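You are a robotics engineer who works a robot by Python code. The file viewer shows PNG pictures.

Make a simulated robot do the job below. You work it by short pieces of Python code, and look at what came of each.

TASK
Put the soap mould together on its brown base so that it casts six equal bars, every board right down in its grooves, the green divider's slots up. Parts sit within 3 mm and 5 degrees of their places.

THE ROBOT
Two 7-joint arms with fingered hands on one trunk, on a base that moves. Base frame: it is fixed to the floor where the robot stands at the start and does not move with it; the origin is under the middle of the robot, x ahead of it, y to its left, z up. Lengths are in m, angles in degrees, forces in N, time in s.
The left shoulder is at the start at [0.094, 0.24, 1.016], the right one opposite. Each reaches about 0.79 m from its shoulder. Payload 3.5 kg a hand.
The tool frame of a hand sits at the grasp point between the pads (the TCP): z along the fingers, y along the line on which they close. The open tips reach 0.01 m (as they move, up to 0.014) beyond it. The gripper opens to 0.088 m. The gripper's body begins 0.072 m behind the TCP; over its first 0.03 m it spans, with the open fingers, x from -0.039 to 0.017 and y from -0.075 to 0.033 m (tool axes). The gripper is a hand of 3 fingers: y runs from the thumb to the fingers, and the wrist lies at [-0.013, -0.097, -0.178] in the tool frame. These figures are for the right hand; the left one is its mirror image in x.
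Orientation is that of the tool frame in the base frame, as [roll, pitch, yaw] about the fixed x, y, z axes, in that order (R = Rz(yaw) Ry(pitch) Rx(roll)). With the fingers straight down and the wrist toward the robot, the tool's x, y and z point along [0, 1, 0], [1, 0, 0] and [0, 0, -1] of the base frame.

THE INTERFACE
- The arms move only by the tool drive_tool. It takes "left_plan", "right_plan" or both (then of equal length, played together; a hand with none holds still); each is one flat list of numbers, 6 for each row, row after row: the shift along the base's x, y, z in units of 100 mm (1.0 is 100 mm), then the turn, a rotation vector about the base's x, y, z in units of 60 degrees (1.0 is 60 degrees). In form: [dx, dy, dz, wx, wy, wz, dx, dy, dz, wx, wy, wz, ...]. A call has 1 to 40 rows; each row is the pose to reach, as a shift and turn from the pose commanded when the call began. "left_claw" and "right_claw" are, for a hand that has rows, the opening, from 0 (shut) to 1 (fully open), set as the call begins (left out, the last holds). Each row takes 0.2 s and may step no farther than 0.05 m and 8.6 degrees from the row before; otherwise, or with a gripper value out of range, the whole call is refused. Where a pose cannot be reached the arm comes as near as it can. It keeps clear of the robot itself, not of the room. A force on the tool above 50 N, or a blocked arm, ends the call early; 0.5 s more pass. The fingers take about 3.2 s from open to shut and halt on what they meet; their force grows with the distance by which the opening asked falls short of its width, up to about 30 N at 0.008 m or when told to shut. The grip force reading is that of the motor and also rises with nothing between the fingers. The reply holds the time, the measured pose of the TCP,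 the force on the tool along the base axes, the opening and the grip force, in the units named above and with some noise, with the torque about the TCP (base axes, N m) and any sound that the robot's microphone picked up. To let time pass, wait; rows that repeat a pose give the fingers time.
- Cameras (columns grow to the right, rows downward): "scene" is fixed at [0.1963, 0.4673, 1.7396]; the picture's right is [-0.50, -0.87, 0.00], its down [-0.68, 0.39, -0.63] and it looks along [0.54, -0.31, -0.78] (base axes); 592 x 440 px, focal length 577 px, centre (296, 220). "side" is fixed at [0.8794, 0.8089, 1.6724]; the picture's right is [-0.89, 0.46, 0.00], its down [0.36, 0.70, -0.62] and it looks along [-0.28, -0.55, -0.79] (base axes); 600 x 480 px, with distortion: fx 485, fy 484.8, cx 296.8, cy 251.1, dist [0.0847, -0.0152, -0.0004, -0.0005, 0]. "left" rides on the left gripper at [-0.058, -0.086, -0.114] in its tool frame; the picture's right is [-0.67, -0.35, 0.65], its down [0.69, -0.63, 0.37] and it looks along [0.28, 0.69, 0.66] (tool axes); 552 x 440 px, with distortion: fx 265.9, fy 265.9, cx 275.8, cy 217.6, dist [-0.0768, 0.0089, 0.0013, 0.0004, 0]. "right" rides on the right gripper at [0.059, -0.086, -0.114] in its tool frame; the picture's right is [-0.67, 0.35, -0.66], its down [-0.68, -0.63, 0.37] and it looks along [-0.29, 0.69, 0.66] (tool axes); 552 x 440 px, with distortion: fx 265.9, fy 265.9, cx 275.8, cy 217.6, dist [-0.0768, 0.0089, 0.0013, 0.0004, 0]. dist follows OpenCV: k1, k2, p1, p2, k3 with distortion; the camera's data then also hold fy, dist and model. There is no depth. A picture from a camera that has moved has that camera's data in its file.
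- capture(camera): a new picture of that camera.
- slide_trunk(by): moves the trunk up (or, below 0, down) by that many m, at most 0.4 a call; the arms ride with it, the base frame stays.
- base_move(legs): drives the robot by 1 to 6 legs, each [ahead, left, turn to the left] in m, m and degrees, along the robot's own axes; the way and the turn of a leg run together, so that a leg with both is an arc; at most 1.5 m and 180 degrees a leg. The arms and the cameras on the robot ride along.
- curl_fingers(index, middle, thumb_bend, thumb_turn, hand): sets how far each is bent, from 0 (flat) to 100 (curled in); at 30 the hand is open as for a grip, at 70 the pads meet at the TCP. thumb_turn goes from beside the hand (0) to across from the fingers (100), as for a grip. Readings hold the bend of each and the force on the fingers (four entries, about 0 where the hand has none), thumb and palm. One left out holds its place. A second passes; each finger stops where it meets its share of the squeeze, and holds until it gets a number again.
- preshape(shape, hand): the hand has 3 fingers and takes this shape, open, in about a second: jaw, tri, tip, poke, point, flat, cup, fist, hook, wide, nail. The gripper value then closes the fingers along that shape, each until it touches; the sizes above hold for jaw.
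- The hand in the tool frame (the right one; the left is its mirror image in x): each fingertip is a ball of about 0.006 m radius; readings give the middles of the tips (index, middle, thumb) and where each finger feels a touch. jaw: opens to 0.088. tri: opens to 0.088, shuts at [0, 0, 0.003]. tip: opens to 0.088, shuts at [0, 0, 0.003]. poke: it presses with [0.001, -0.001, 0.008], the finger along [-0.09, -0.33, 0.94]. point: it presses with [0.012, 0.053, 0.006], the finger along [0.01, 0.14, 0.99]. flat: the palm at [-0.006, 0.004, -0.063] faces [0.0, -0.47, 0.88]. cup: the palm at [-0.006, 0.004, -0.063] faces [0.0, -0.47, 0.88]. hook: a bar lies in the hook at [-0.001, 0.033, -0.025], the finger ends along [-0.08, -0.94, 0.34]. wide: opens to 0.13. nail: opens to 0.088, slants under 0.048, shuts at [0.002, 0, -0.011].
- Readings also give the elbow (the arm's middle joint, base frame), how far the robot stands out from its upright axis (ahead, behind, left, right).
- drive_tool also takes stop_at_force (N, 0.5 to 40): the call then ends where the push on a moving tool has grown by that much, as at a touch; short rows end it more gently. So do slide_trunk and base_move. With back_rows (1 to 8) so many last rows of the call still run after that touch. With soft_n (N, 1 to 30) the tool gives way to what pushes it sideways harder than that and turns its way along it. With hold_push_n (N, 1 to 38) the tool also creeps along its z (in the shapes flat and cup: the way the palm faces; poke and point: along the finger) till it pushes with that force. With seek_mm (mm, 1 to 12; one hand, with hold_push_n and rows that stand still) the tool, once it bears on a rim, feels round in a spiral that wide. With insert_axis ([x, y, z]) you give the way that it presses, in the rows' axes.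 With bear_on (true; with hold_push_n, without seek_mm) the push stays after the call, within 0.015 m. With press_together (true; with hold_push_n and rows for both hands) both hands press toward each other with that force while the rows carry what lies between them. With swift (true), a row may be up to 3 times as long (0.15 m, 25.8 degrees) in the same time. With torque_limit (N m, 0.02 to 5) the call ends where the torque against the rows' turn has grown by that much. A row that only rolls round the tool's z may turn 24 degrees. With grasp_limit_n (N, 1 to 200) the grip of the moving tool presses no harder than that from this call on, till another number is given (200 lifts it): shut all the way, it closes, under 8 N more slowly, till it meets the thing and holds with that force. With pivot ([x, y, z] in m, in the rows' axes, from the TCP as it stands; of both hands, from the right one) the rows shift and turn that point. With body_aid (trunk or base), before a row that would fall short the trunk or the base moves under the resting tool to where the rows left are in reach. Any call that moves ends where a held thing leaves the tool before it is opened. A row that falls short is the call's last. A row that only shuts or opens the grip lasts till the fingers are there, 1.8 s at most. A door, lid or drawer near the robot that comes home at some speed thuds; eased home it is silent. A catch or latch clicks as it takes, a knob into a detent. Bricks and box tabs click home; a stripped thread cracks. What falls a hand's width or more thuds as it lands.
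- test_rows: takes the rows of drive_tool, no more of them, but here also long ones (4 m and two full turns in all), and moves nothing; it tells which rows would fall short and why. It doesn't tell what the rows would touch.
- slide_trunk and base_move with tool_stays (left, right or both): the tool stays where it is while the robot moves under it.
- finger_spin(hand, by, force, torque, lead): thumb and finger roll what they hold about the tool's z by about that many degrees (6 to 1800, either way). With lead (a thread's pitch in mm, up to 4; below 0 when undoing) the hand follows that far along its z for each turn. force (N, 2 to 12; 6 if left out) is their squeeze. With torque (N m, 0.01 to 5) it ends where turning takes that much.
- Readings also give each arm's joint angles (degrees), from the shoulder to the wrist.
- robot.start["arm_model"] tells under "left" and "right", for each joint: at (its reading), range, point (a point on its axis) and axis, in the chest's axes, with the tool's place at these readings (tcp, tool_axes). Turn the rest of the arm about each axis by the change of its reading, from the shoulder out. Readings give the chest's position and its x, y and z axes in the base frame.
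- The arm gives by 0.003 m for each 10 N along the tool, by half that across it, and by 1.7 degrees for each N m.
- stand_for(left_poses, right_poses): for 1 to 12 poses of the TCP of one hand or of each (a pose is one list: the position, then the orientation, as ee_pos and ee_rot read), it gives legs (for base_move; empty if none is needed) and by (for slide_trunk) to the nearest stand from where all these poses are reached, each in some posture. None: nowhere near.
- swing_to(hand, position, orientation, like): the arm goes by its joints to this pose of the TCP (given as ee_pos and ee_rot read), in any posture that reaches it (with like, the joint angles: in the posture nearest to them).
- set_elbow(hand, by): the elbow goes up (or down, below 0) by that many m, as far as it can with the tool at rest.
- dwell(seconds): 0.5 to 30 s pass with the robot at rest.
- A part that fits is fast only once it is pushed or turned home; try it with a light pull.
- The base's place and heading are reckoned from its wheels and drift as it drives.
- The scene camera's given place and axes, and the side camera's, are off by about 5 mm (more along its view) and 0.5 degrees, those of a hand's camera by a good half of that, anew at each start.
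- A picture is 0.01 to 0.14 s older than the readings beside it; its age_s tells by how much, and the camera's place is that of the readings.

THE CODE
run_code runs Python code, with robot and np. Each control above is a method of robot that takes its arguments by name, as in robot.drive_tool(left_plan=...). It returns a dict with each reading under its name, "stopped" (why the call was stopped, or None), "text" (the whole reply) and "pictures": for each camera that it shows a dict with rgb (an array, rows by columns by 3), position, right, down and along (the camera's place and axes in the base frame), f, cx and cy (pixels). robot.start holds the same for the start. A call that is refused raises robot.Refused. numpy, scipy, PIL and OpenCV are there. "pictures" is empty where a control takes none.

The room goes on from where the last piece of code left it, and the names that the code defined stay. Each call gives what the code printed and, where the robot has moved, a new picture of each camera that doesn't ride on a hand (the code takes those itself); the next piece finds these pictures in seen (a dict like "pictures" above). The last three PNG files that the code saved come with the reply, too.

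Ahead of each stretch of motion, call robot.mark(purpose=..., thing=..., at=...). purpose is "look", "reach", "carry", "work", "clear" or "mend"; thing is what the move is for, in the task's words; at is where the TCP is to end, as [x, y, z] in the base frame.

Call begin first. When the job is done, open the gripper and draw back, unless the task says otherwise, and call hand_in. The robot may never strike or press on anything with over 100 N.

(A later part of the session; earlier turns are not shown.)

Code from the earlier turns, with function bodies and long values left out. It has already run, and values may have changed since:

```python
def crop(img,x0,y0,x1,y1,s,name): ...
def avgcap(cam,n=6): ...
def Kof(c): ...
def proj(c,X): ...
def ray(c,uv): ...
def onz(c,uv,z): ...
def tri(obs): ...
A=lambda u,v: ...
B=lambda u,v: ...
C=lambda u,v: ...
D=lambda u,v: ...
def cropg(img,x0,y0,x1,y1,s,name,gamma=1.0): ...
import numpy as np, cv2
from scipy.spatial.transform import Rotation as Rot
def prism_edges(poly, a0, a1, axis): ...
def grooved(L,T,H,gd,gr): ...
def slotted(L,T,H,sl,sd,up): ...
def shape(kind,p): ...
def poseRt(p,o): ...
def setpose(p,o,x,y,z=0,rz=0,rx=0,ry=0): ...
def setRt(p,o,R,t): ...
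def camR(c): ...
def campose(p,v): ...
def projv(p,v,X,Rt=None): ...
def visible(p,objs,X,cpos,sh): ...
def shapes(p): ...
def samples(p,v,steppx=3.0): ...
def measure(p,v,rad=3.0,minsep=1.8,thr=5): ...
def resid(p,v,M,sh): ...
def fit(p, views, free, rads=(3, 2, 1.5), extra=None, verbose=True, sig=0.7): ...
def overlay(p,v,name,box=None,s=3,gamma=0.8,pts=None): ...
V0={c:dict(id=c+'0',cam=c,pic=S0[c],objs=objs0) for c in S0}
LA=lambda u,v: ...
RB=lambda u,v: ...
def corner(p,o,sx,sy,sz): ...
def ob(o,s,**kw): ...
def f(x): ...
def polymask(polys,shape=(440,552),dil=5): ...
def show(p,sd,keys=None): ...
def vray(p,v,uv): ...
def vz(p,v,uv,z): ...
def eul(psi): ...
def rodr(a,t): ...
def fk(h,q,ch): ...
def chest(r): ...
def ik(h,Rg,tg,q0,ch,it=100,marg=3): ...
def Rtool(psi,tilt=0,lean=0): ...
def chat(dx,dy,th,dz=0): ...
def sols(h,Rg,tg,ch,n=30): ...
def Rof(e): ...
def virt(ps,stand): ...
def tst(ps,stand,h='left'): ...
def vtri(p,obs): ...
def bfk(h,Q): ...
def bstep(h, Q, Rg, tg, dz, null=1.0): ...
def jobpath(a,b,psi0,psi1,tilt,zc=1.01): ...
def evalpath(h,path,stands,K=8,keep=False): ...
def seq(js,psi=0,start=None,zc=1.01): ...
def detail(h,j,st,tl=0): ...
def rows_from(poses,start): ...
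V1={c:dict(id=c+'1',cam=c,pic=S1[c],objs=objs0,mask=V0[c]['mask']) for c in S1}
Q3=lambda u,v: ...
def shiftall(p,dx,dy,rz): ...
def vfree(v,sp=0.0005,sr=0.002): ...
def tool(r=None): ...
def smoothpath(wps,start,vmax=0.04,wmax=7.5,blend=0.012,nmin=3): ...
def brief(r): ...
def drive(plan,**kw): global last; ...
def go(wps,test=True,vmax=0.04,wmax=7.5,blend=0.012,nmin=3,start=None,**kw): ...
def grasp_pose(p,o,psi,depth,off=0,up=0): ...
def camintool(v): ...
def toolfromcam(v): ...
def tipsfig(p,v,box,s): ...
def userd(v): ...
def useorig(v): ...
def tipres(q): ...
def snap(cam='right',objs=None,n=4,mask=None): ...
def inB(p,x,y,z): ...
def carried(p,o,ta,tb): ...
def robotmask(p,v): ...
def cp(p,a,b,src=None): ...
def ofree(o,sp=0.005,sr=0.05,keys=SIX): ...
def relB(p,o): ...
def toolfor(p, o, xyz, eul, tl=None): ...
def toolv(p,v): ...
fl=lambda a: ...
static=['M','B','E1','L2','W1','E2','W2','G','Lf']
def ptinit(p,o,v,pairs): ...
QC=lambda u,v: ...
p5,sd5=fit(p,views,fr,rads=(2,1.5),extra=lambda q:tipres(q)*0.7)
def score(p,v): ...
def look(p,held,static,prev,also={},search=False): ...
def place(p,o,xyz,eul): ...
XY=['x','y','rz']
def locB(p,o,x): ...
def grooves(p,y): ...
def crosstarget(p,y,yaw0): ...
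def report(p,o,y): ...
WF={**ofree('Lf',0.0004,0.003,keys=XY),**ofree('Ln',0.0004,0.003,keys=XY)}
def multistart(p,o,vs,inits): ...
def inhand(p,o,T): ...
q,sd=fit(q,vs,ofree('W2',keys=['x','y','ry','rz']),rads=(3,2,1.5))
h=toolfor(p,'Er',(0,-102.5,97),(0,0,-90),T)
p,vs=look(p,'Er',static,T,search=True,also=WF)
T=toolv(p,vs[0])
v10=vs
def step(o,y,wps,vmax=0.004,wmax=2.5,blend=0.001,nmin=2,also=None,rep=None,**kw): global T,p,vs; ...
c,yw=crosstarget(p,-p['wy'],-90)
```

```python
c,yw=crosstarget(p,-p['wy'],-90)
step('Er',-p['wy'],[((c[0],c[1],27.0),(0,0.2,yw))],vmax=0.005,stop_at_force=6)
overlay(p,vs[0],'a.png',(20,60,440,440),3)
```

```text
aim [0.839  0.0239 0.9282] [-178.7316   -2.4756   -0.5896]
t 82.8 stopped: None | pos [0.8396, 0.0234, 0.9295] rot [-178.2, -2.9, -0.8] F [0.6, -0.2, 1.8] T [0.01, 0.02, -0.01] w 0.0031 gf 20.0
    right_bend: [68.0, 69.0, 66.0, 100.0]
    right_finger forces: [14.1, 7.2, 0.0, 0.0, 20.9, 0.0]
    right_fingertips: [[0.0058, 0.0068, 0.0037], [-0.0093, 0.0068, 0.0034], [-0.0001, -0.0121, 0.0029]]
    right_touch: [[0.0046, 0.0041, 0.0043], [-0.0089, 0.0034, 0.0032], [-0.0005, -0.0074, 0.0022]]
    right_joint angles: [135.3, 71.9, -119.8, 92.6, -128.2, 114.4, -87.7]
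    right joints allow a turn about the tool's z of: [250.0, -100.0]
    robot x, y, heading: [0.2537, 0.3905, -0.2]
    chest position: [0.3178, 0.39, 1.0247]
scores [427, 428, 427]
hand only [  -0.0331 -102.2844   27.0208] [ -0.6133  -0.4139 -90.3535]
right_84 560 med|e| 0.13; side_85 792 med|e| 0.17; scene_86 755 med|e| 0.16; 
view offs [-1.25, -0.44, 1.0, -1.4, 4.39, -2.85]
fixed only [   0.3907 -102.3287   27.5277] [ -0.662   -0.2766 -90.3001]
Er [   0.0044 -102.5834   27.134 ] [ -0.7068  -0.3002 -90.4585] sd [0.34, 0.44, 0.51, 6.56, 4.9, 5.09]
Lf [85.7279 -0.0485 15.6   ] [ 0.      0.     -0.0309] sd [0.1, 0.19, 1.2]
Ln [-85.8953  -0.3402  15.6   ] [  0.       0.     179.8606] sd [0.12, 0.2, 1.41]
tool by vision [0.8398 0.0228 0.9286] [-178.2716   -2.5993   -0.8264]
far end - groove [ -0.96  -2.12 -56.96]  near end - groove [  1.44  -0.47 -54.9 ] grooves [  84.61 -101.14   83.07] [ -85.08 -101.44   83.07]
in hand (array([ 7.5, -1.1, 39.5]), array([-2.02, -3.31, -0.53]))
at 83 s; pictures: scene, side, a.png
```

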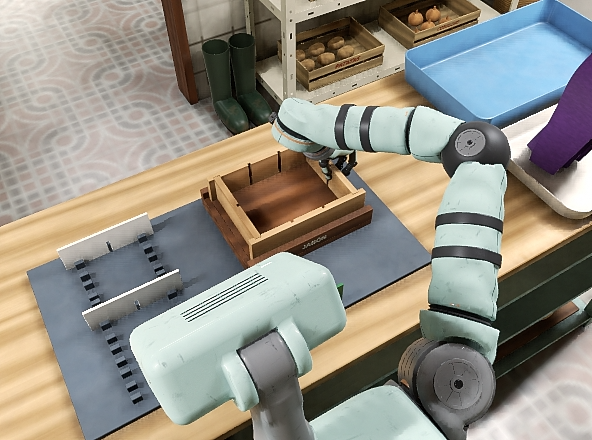

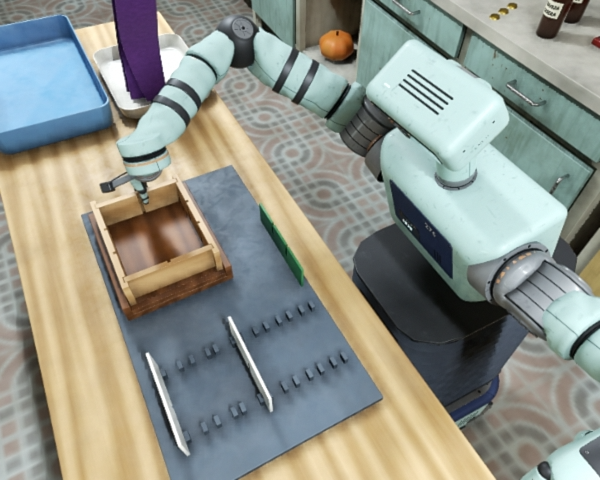

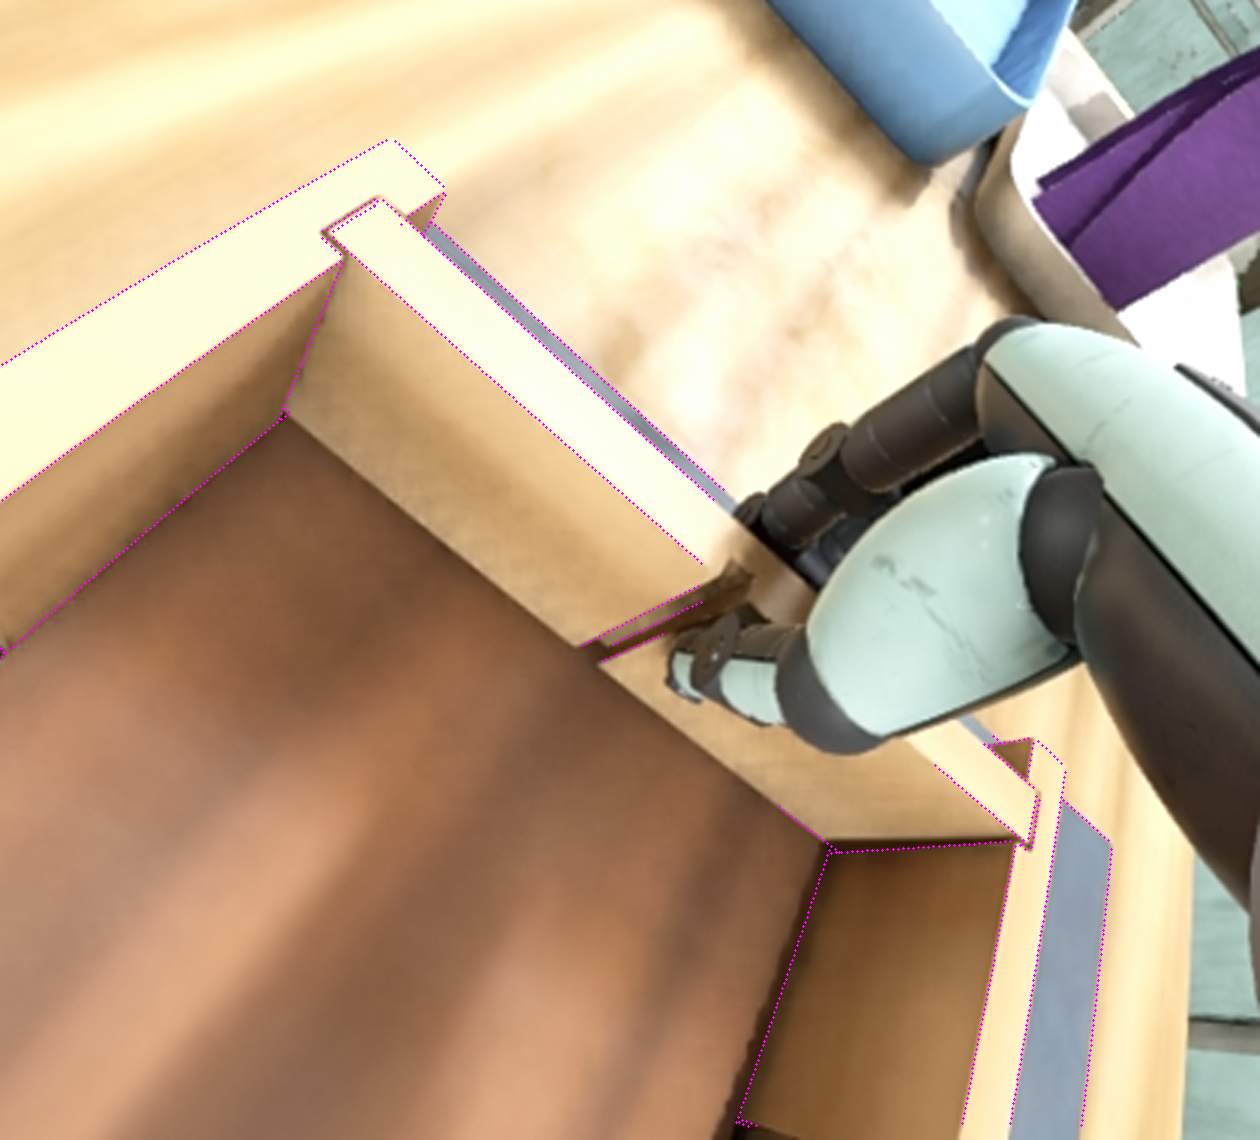

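```python
place(p,'Er',(-0.1,-101.6,27.6),(0,0,-90.1)); static.append('Er')
robot.mark(purpose='clear',thing='second end board',at=fl(T[1]+[0,0,0.05]))
drive([0]*6,right_claw=0.33)
g=grasp_pose(p,'G',-180,0.016,0.0); g=(g[0],g[1]+g[0][:,1]*0.0017)
robot.mark(purpose='reach',thing='green divider',at=fl(g[1]))
go([(T[0],T[1]+[0,0,0.06],1.3),(g[0],g[1]+[0,0,0.085]),(g[0],g[1],2.2)],start=T)
p,vs=look(p,None,static,None,also={**WF,**ofree('El',0.001,0.005,keys=XY),**ofree('Er',0.001,0.005,keys=XY),**ofree('G',keys=XY)})
g=grasp_pose(p,'G',-180,0.016,0.0)
T=toolv(p,vs[0]); print('board in tool',T[0].T@(g[1]-T[1])*1e3,Rot.from_matrix(g[0]@T[0].T).as_rotvec(degrees=True))
overlay(p,vs[0],'a.png',(20,60,440,440),3); overlay(p,vs[1],'b.png',(60,160,330,330),5)
```

```text
t 84.2 stopped: None | pos [0.8398, 0.0235, 0.9268] rot [-178.2, -2.8, -0.6] F [0.8, 0.5, 0.3] T [0.02, 0.0, -0.01] w 0.0291 gf 0.1
    right_mean force: [0.27, -0.23, 0.74]
    right_bend: [57.0, 57.0, 57.0, 100.0]
    right_finger forces: [0.0, 0.0, 0.0, 0.0, 0.0, 0.0]
    right_fingertips: [[0.0062, 0.0209, 0.0032], [-0.0097, 0.0213, 0.0035], [-0.0006, -0.0221, 0.0024]]
    right_joint angles: [135.2, 71.9, -119.8, 92.7, -128.1, 114.4, -87.6]
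    right joints allow a turn about the tool's z of: [250.0, -100.0]
    robot x, y, heading: [0.2537, 0.3905, -0.2]
    chest position: [0.3178, 0.3899, 1.0246]
t 88.8 stopped: None | pos [0.6238, 0.2413, 0.9006] rot [-179.8, -0.1, -90.3] F [-0.6, 0.3, 0.2] T [-0.01, 0.02, 0.01] w 0.0294 gf 0.1
    right_bend: [57.0, 57.0, 57.0, 100.0]
    right_finger forces: [0.1, 0.0, 0.0, 0.1, 0.0, 0.0]
    right_fingertips: [[0.0062, 0.0209, 0.0032], [-0.0097, 0.0213, 0.0035], [-0.0006, -0.0221, 0.0024]]
    right_joint angles: [116.2, 65.4, -87.6, 116.9, -76.5, 111.0, 35.2]
    right joints allow a turn about the tool's z of: [100.0, -120.0]
    robot x, y, heading: [0.2537, 0.3905, -0.2]
    chest position: [0.3178, 0.3903, 1.0256]
scores [210, 210, 210]
right_87 365 med|e| 0.25; side_88 768 med|e| 0.17; scene_89 460 med|e| 0.14; 
view offs [1.49, -1.33, 0.71, -4.62, -5.07, -3.74]
El [ -1.0458 100.7436  27.6   ] [ 0.      0.     90.1419] sd [0.95, 0.19, 3.15]
Er [   0.2712 -101.7752   27.6   ] [  0.       0.     -89.9373] sd [0.55, 0.27, 3.82]
G [-221.8436  114.9252    0.    ] [ 0.      0.     -0.7838] sd [0.1, 0.68, 0.77]
Lf [85.718  -0.2301 15.6   ] [0.     0.     0.0286] sd [0.17, 0.28, 1.99]
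Ln [-85.6809  -0.4018  15.6   ] [  0.       0.     179.9431] sd [0.2, 0.38, 2.31]
tool by vision [0.6228 0.2416 0.901 ] [-179.3625   -0.0417  -90.2265]
board in tool [-0.0932 -3.6803 -0.9754] [ 0.0461  0.6372 -0.3503]
at 89 s; pictures: scene, side, a.png, b.png
```

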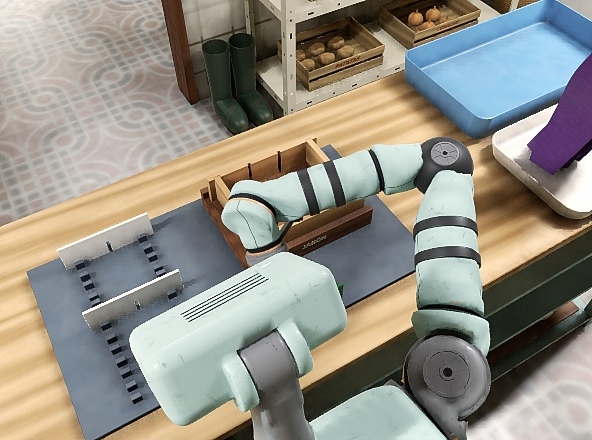

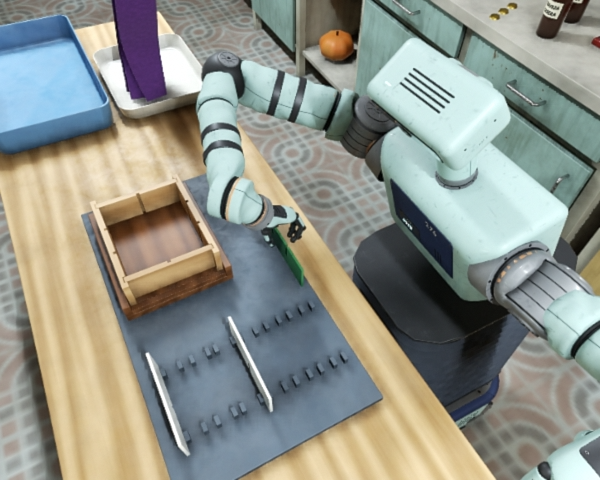

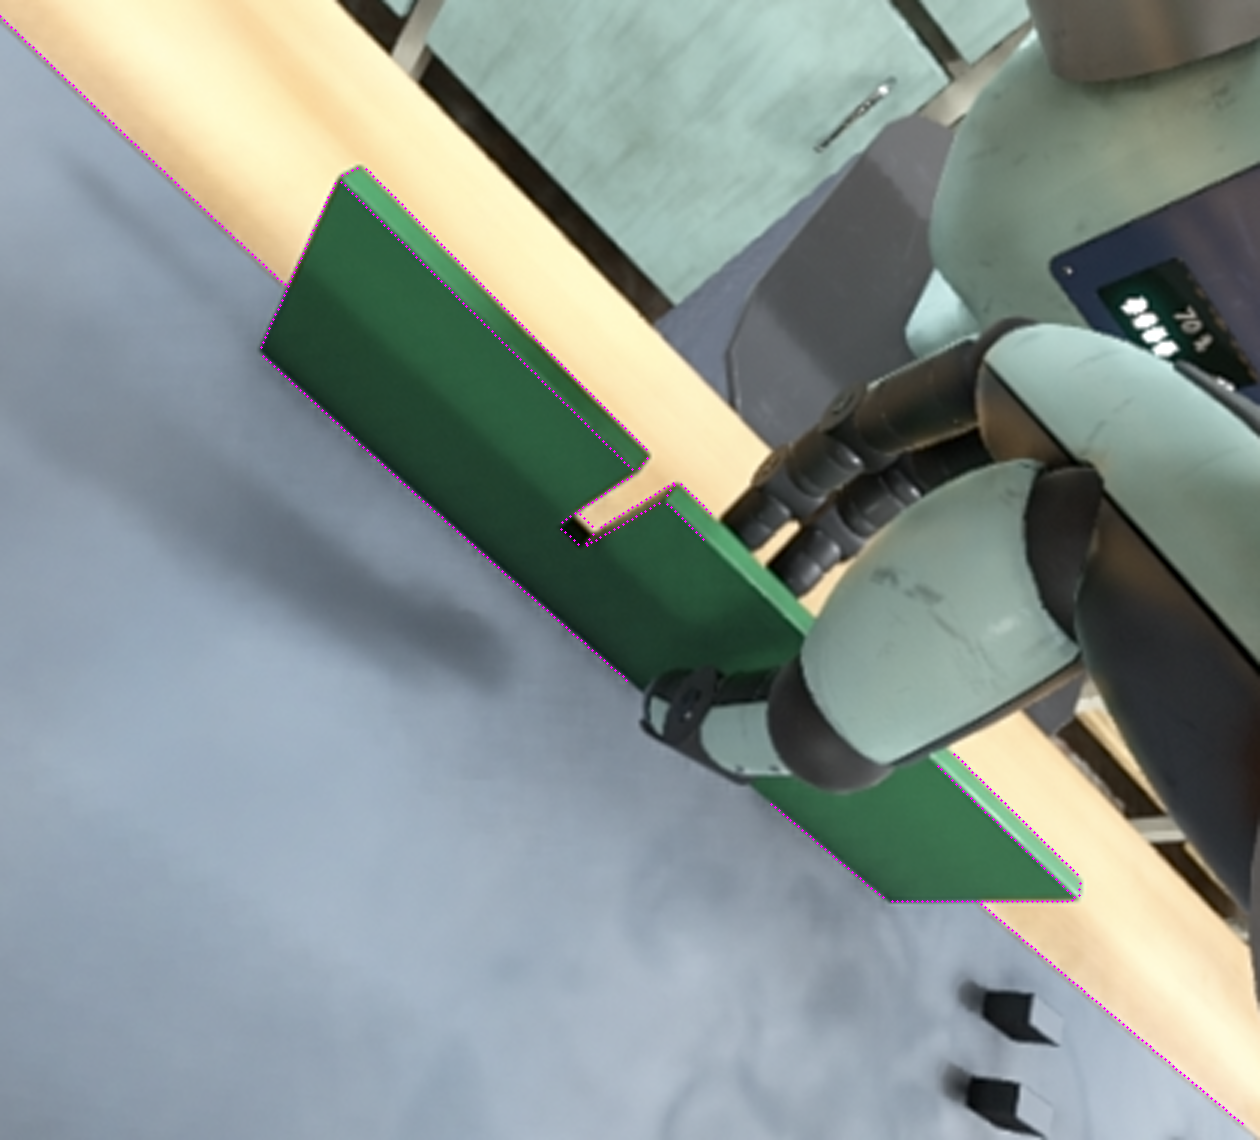

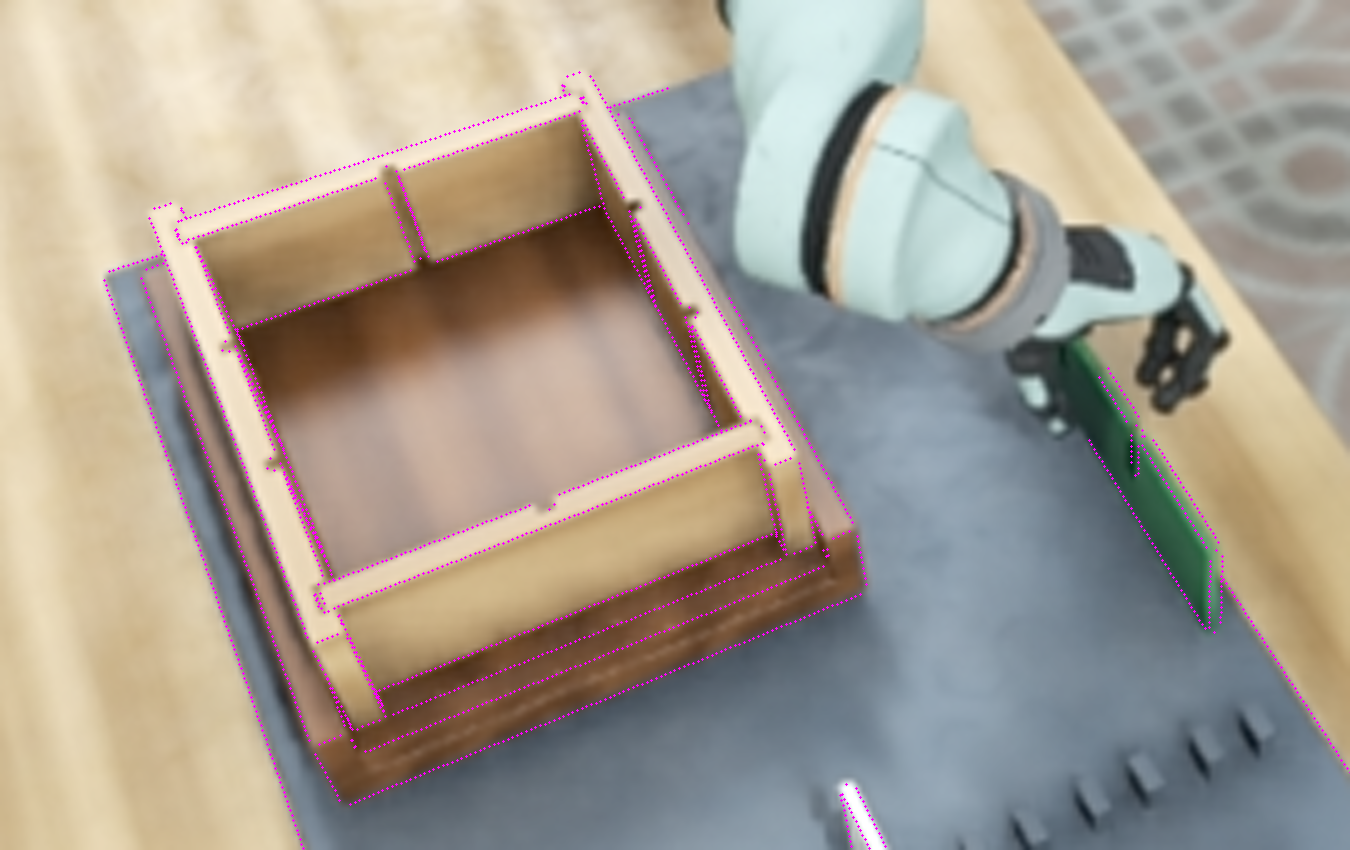

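```python
v11=vs
drive([0.013,0,0,0,0,0],right_claw=0.0,grasp_limit_n=7)
q=dict(p); cp(q,'G','Gm'); static.remove('G')
p,vs=look(q,'Gm',static,tool(),search=True)
T=toolv(p,vs[0]); print('in hand',inhand(p,'Gm',T))
overlay(p,vs[0],'a.png',(20,60,440,440),3)
```

```text
t 89.5 stopped: None | pos [0.6262, 0.2414, 0.9019] rot [-179.8, -0.1, -90.3] F [-0.2, 0.5, 0.2] T [0.0, -0.01, -0.02] w 0.0169 gf 0.0
    right_bend: [63.0, 63.0, 62.0, 100.0]
    right_finger forces: [0.0, 0.0, 0.1, 0.0, 0.0, 0.0]
    right_fingertips: [[0.0061, 0.0139, 0.0035], [-0.0103, 0.0139, 0.0042], [-0.0003, -0.0152, 0.0017]]
    right_joint angles: [116.3, 65.4, -87.7, 116.4, -76.7, 111.5, 34.6]
    right joints allow a turn about the tool's z of: [100.0, -130.0]
    robot x, y, heading: [0.2537, 0.3905, -0.2]
    chest position: [0.3178, 0.3903, 1.0256]
search [205, 205, 205, 205, 205, 87, 87, 87]
scores [294, 294, 294]
hand only [-220.9396  115.3653    1.6138] [-0.0549  0.8391 -0.7406]
right_90 361 med|e| 0.13; side_91 762 med|e| 0.15; scene_92 468 med|e| 0.14; 
view offs [-0.03, -0.53, -0.24, 0.82, 1.34, -1.38]
fixed only [-221.1035  114.8412    0.3283] [ 0.4271  0.7888 -0.9113]
Gm [-220.9398  114.741     1.5787] [ 0.0031  0.8484 -0.7863] sd [0.39, 0.78, 0.64, 3.5, 3.6, 2.22]
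tool by vision [0.6259 0.241  0.9024] [-179.8617   -0.0137  -90.2445]
in hand (array([-0.5, -1.4, 38.4]), array([-0.99, -0.02,  0.33]))
at 90 s; pictures: scene, side, a.png
```

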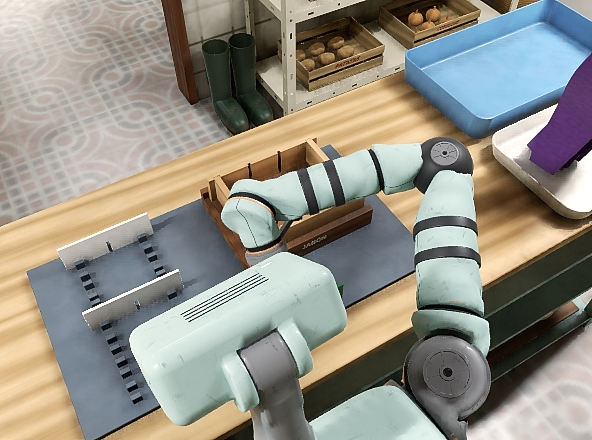

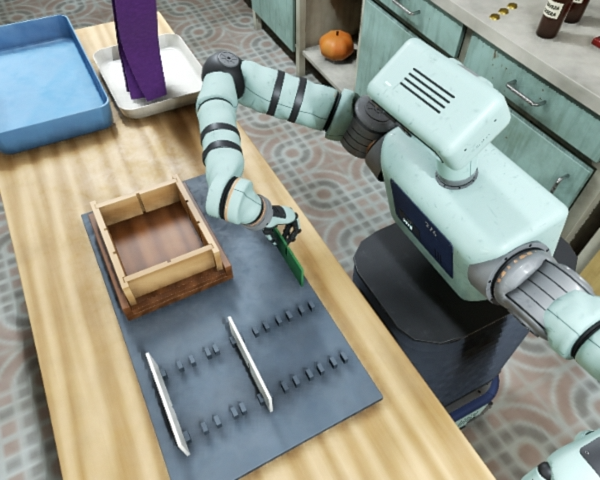

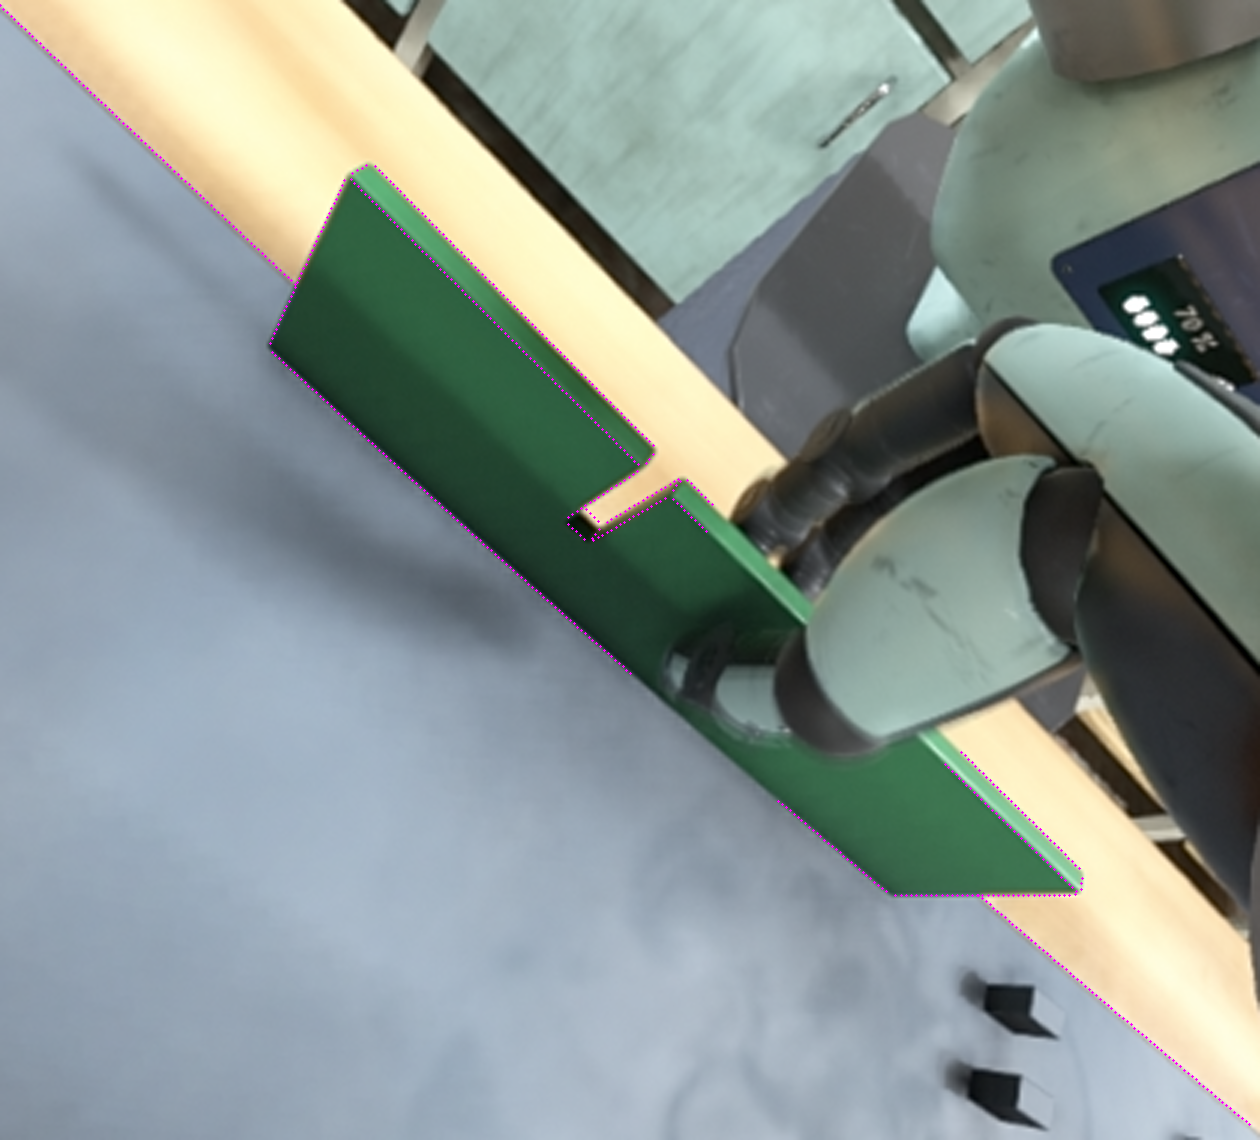

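```python
drive([0]*6,right_claw=0.0)
p,vs=look(p,'Gm',static,tool(),search=True)
T=toolv(p,vs[0]); print('in hand',inhand(p,'Gm',T))
overlay(p,vs[0],'a.png',(20,60,440,440),3)
```

```text
t 90.6 stopped: None | pos [0.626, 0.2407, 0.9006] rot [-179.8, -0.1, -90.3] F [-0.2, 0.6, -0.5] T [0.04, -0.03, 0.0] w 0.0028 gf 7.3
    right_mean force: [0.05, -0.14, 0.37]
    right_bend: [70.0, 70.0, 67.0, 100.0]
    right_finger forces: [3.5, 2.8, 0.0, 0.0, 6.2, 0.0]
    right_fingertips: [[0.005, 0.0058, 0.0036], [-0.0085, 0.0054, 0.0041], [0.0001, -0.0093, 0.0017]]
    right_touch: [[0.0055, 0.0014, 0.0038], [-0.0089, -0.0007, 0.0029], [0.0003, -0.0037, 0.0016]]
    right_joint angles: [116.3, 65.3, -87.7, 116.4, -76.7, 111.3, 34.7]
    right joints allow a turn about the tool's z of: [100.0, -130.0]
    robot x, y, heading: [0.2537, 0.3905, -0.2]
    chest position: [0.3179, 0.3903, 1.0256]
search [211, 210, 210, 210, 175, 92, 92, 66]
scores [299, 299, 299]
hand only [-220.255   114.1875    1.3482] [-0.4125 -0.2847 -1.2794]
right_93 365 med|e| 0.13; side_94 759 med|e| 0.15; scene_95 466 med|e| 0.14; 
view offs [0.65, -0.3, -0.4, 0.9, 2.07, -1.59]
fixed only [-219.972   114.1708    0.5434] [-0.4186 -0.4971 -1.3226]
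Gm [-220.022   114.2123    1.665 ] [-0.3406 -0.2733 -1.3373] sd [0.34, 0.7, 0.56, 3.35, 3.63, 2.2]
tool by vision [0.6256 0.241  0.9017] [-179.8898    0.0195  -90.2483]
in hand (array([ 0. , -2.6, 37.6]), array([0.16, 0.36, 0.88]))
at 91 s; pictures: scene, side, a.png
```

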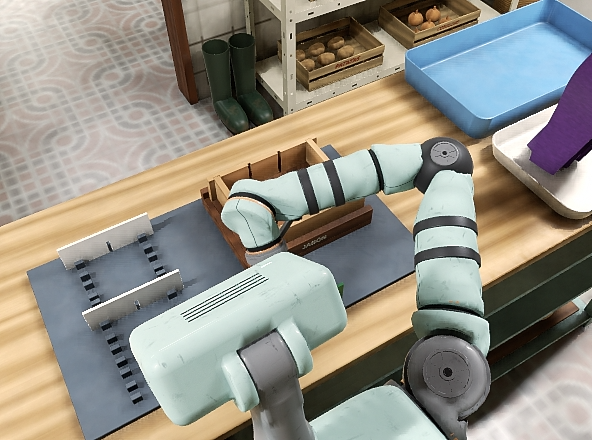

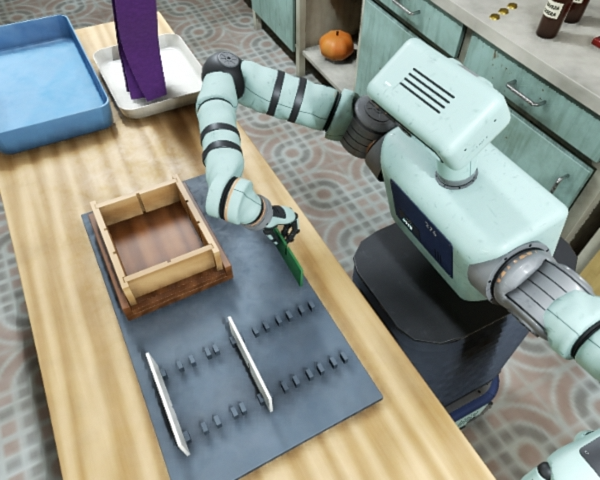

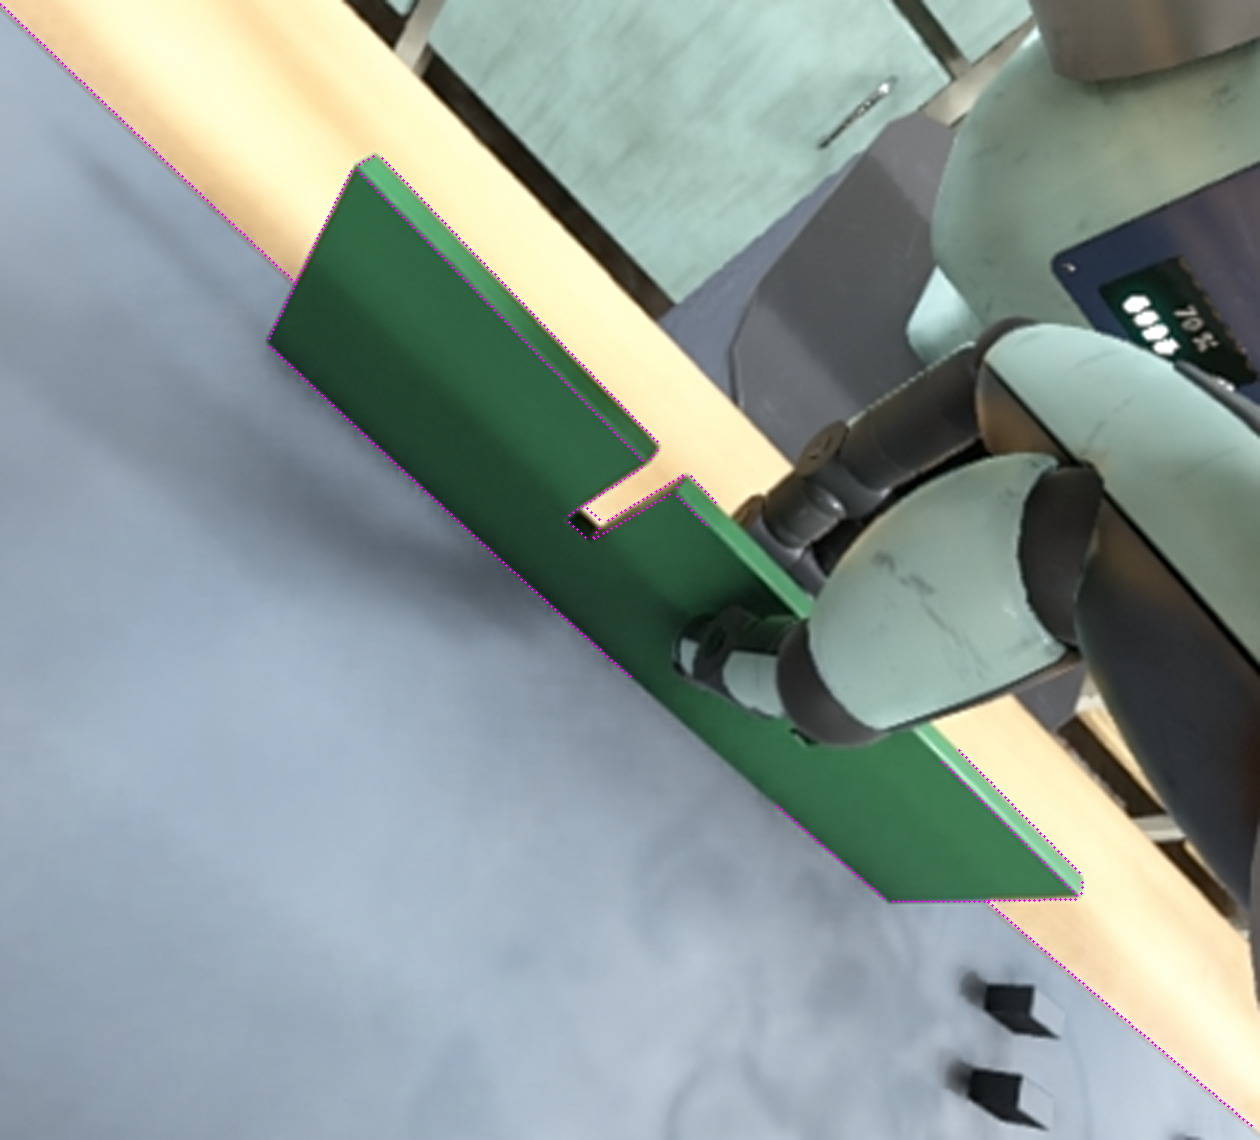

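```python
def groovesG(p):
    gx=-p['LT']/2+p['gd']; return locB(p,'El',(gx,0,p['EH'])),locB(p,'Er',(gx,0,p['EH']))
def targetG(p):
    a,b=groovesG(p); return (a+b)/2,180-np.degrees(np.arctan2(a[0]-b[0],a[1]-b[1]))
def reportG(p,o,y=None):
    a,b=groovesG(p); L=p['GL']/2; e=sorted([locB(p,o,(0,s*L,0)) for s in (1,-1)],key=lambda x:-x[1])
    print('left end - groove',(e[0]-a).round(2),' right end - groove',(e[1]-b).round(2),'grooves',a.round(2),b.round(2))
EF={**WF,**ofree('El',0.0006,0.003,keys=XY),**ofree('Er',0.0006,0.003,keys=XY)}
c,yw=targetG(p); print(c,yw)
h=toolfor(p,'Gm',c+[0,0,13],(0,0,yw),T)
robot.mark(purpose='carry',thing='green divider',at=fl(h[1]-[0,0,0.068]))
mid=np.r_[(T[1][:2]+h[1][:2])/2,1.025]
go([(T[0],T[1]+[0,0,0.015],2.5),(T[0],T[1]+[0,0,0.105]),(Rtool(-90),mid),(h[0],np.r_[h[1][:2],1.022]),(h[0],h[1],1.5)],start=T,right_claw=0.0,grasp_limit_n=15)
p,vs=look(p,'Gm',static,T,search=True,also=EF); reportG(p,'Gm')
T=toolv(p,vs[0]); print('in hand',inhand(p,'Gm',T))
overlay(p,vs[0],'a.png',(0,60,440,440),3); overlay(p,vs[1],'b.png',(60,130,250,330),6); overlay(p,vs[2],'c.png',(180,100,400,300),5)
```

```text
[-0.3865 -0.5158 83.2072] 180.3754659475587
t 97.0 stopped: None | pos [0.8521, 0.128, 0.9953] rot [179.8, 0.1, 91.4] F [0.2, -0.4, -1.0] T [0.01, 0.01, 0.01] w 0.0 gf 15.1
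    right_bend: [71.0, 71.0, 67.0, 100.0]
    right_finger forces: [9.7, 4.6, 0.0, 0.1, 14.2, 0.0]
    right_fingertips: [[0.0059, 0.0023, 0.0034], [-0.0105, 0.0023, 0.0016], [0.0013, -0.0097, 0.003]]
    right_touch: [[0.0065, -0.0021, 0.003], [-0.0116, -0.0017, 0.0021], [0.0011, -0.0061, 0.0027]]
    right_joint angles: [138.9, 83.6, -108.0, 105.3, -110.3, 70.7, -149.4]
    right joints allow a turn about the tool's z of: [150.0, -10.0]
    robot x, y, heading: [0.2537, 0.3905, -0.2]
    chest position: [0.3181, 0.3892, 1.0243]
search [216, 216, 140, 140, 87, 87, 83, 70]
scores [695, 695, 695]
hand only [ 1.744   2.6278 96.5873] [  -1.7178    3.2811 -176.8293]
right_96 883 med|e| 0.15; side_97 766 med|e| 0.16; scene_98 826 med|e| 0.11; 
view offs [0.73, -1.56, -0.7, 1.47, 1.34, -1.03]
fixed only [ 1.3177  1.9271 97.0056] [  -1.4136    2.632  -177.0677]
Gm [ 1.8261  2.6927 96.6596] [  -1.7131    3.1835 -176.8636] sd [0.11, 0.13, 0.19, 1.92, 1.9, 1.17]
El [ -0.3888 100.8714  27.6   ] [ 0.      0.     90.0887] sd [0.23, 0.09, 1.21]
Er [   0.3938 -101.7548   27.6   ] [  0.       0.     -89.9702] sd [0.18, 0.16, 2.17]
Lf [85.8857 -0.5276 15.6   ] [ 0.      0.     -0.0243] sd [0.16, 0.17, 1.88]
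Ln [-85.5434  -0.6813  15.6   ] [   0.       0.    -179.925] sd [0.07, 0.17, 1.01]
tool by vision [0.8531 0.1288 0.997 ] [179.7082   0.1597  91.4662]
left end - groove [-3.33  1.07 16.39]  right end - groove [ 6.98  5.19 10.52] grooves [-0.39 99.81 83.21] [   0.39 -100.69   83.21]
in hand (array([ 1.6, -2.7, 37.9]), array([-2.87,  1.93, -1.92]))
at 97 s; pictures: scene, side, a.png, b.png, c.png
```

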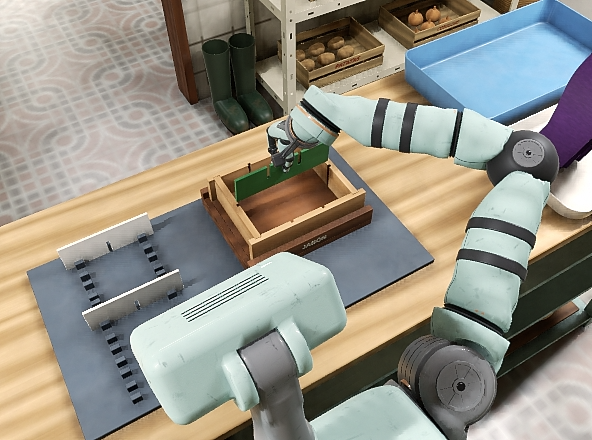

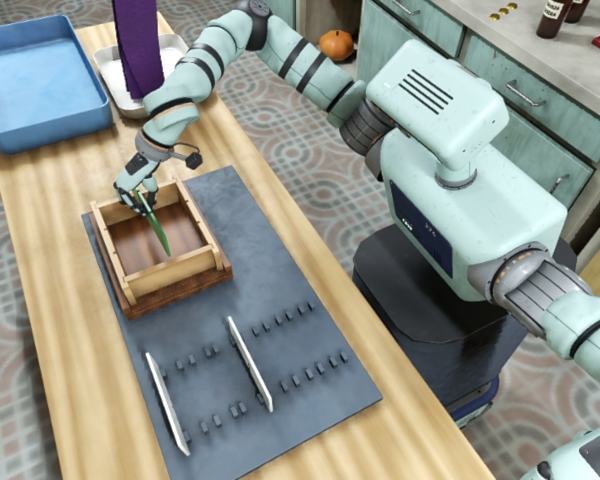

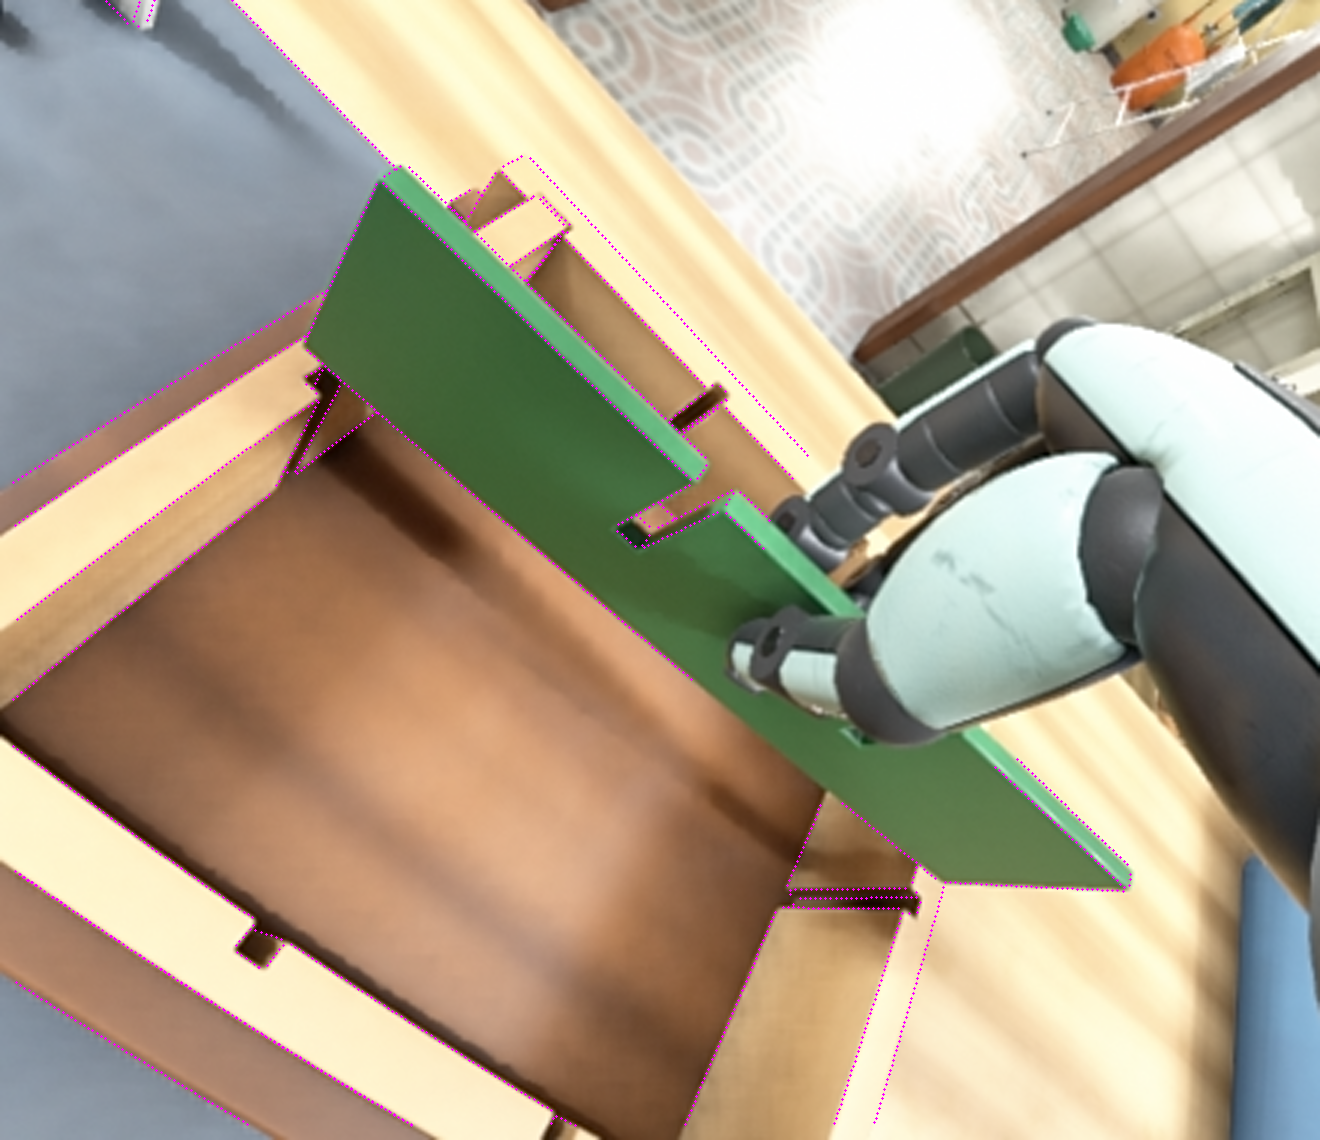

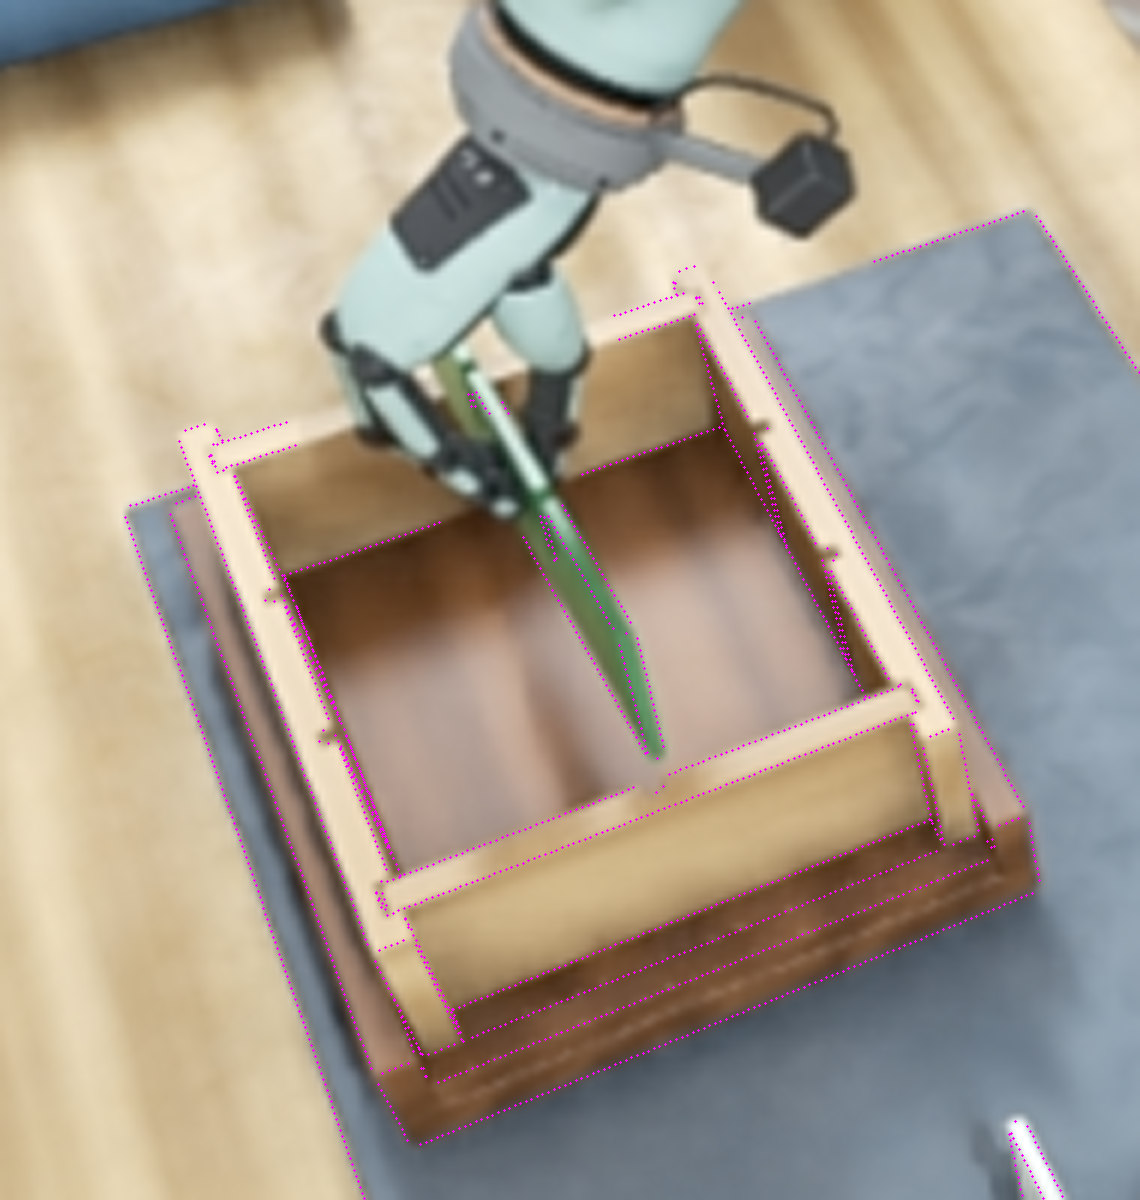

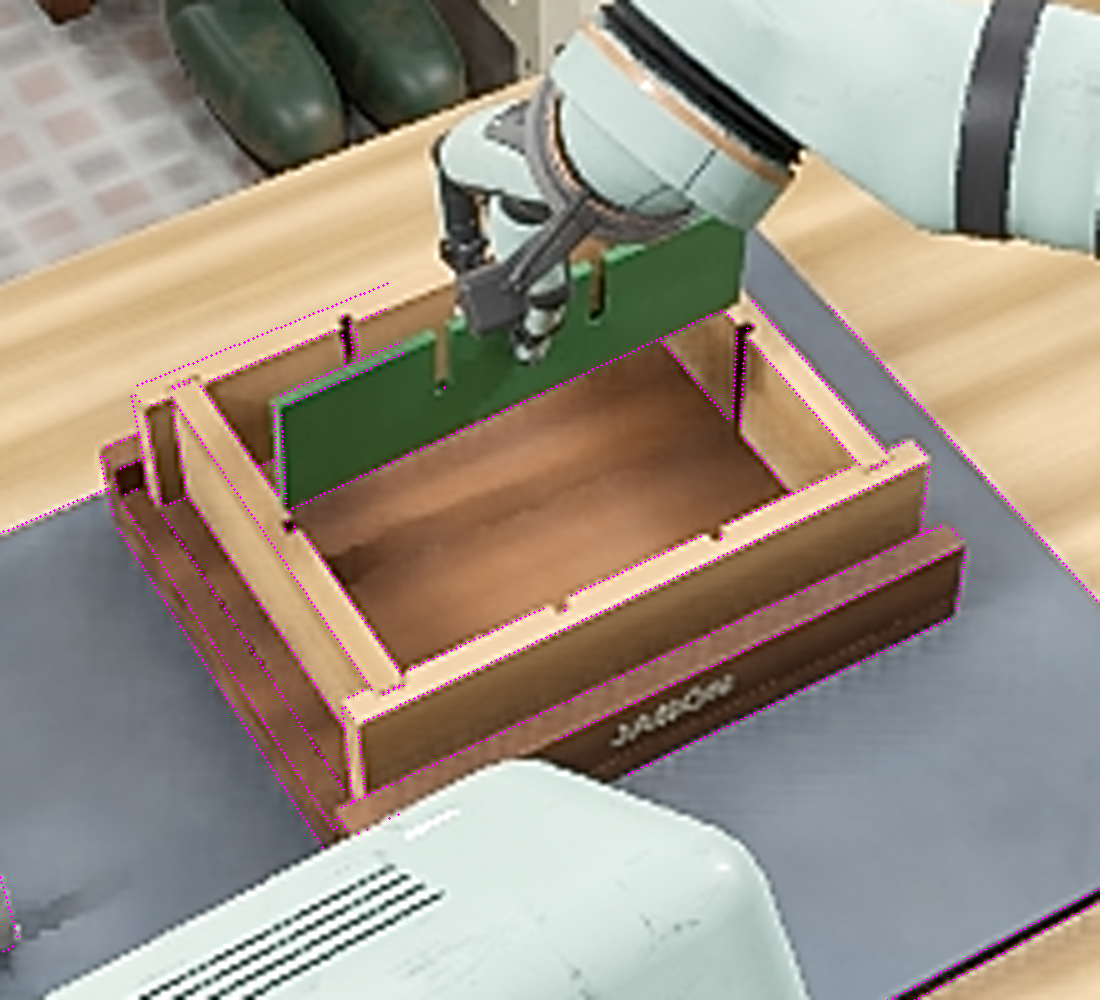

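```python
v12=vs
vsel=[V0['scene'],V0['side'],V0['right'],V1['right'],v11[0],v11[1]]+v12
q=dict(p)
for o in ('W2',): cp(q,o,'W2now'); 
for v in v11+v12: v['objs']=[o if o!='W2' else 'W2now' for o in v['objs']]
cp(q,'W2','W2',p5)
f_={k:(None,.002) for k in ['GL','WH','WT','sw','sd']}; f_.update(ofree('G',keys=XY)); f_.update(ofree('Gm')); f_.update(EF)
for v in (V0['right'],V1['right'],v11[0],v12[0]): f_.update(vfree(v,.0015,.004))
q,sd=fit(q,vsel,f_,rads=(2,1.5)); show(q,sd,['GL','WH','WT','sw','sd','G.x','G.y']); print(relB(q,'Gm')); reportG(q,'Gm')
pp,_=fit(q,v12[1:],ofree('Gm'),rads=(2,1.5),verbose=False); print('fixed only',*relB(pp,'Gm'))
```

```text
scene0 1459 med|e| 0.11; side0 1203 med|e| 0.15; right0 800 med|e| 0.15; right1 1442 med|e| 0.19; right_87 367 med|e| 0.21; side_88 765 med|e| 0.17; right_96 878 med|e| 0.13; side_97 768 med|e| 0.17; scene_98 826 med|e| 0.11; 
GL=198.49(0.32)  WH=55.74(0.09)  WT=4.88(0.05)  sw=6.59(0.14)  sd=28.19(0.31)  G.x=627.44(0.06)  G.y=240.85(0.20)
(array([ 2.2135,  2.1431, 95.7674]), array([  -1.7254,    3.0163, -176.8345]))
left end - groove [-3.19  1.41 15.54]  right end - groove [7.43 3.82 9.58] grooves [-0.23 99.78 83.21] [   0.42 -100.72   83.21]
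fixed only [ 1.4082  1.8951 96.7196] [  -1.4556    2.6563 -177.0512]
at 97 s; pictures: none, as the robot has not moved
```

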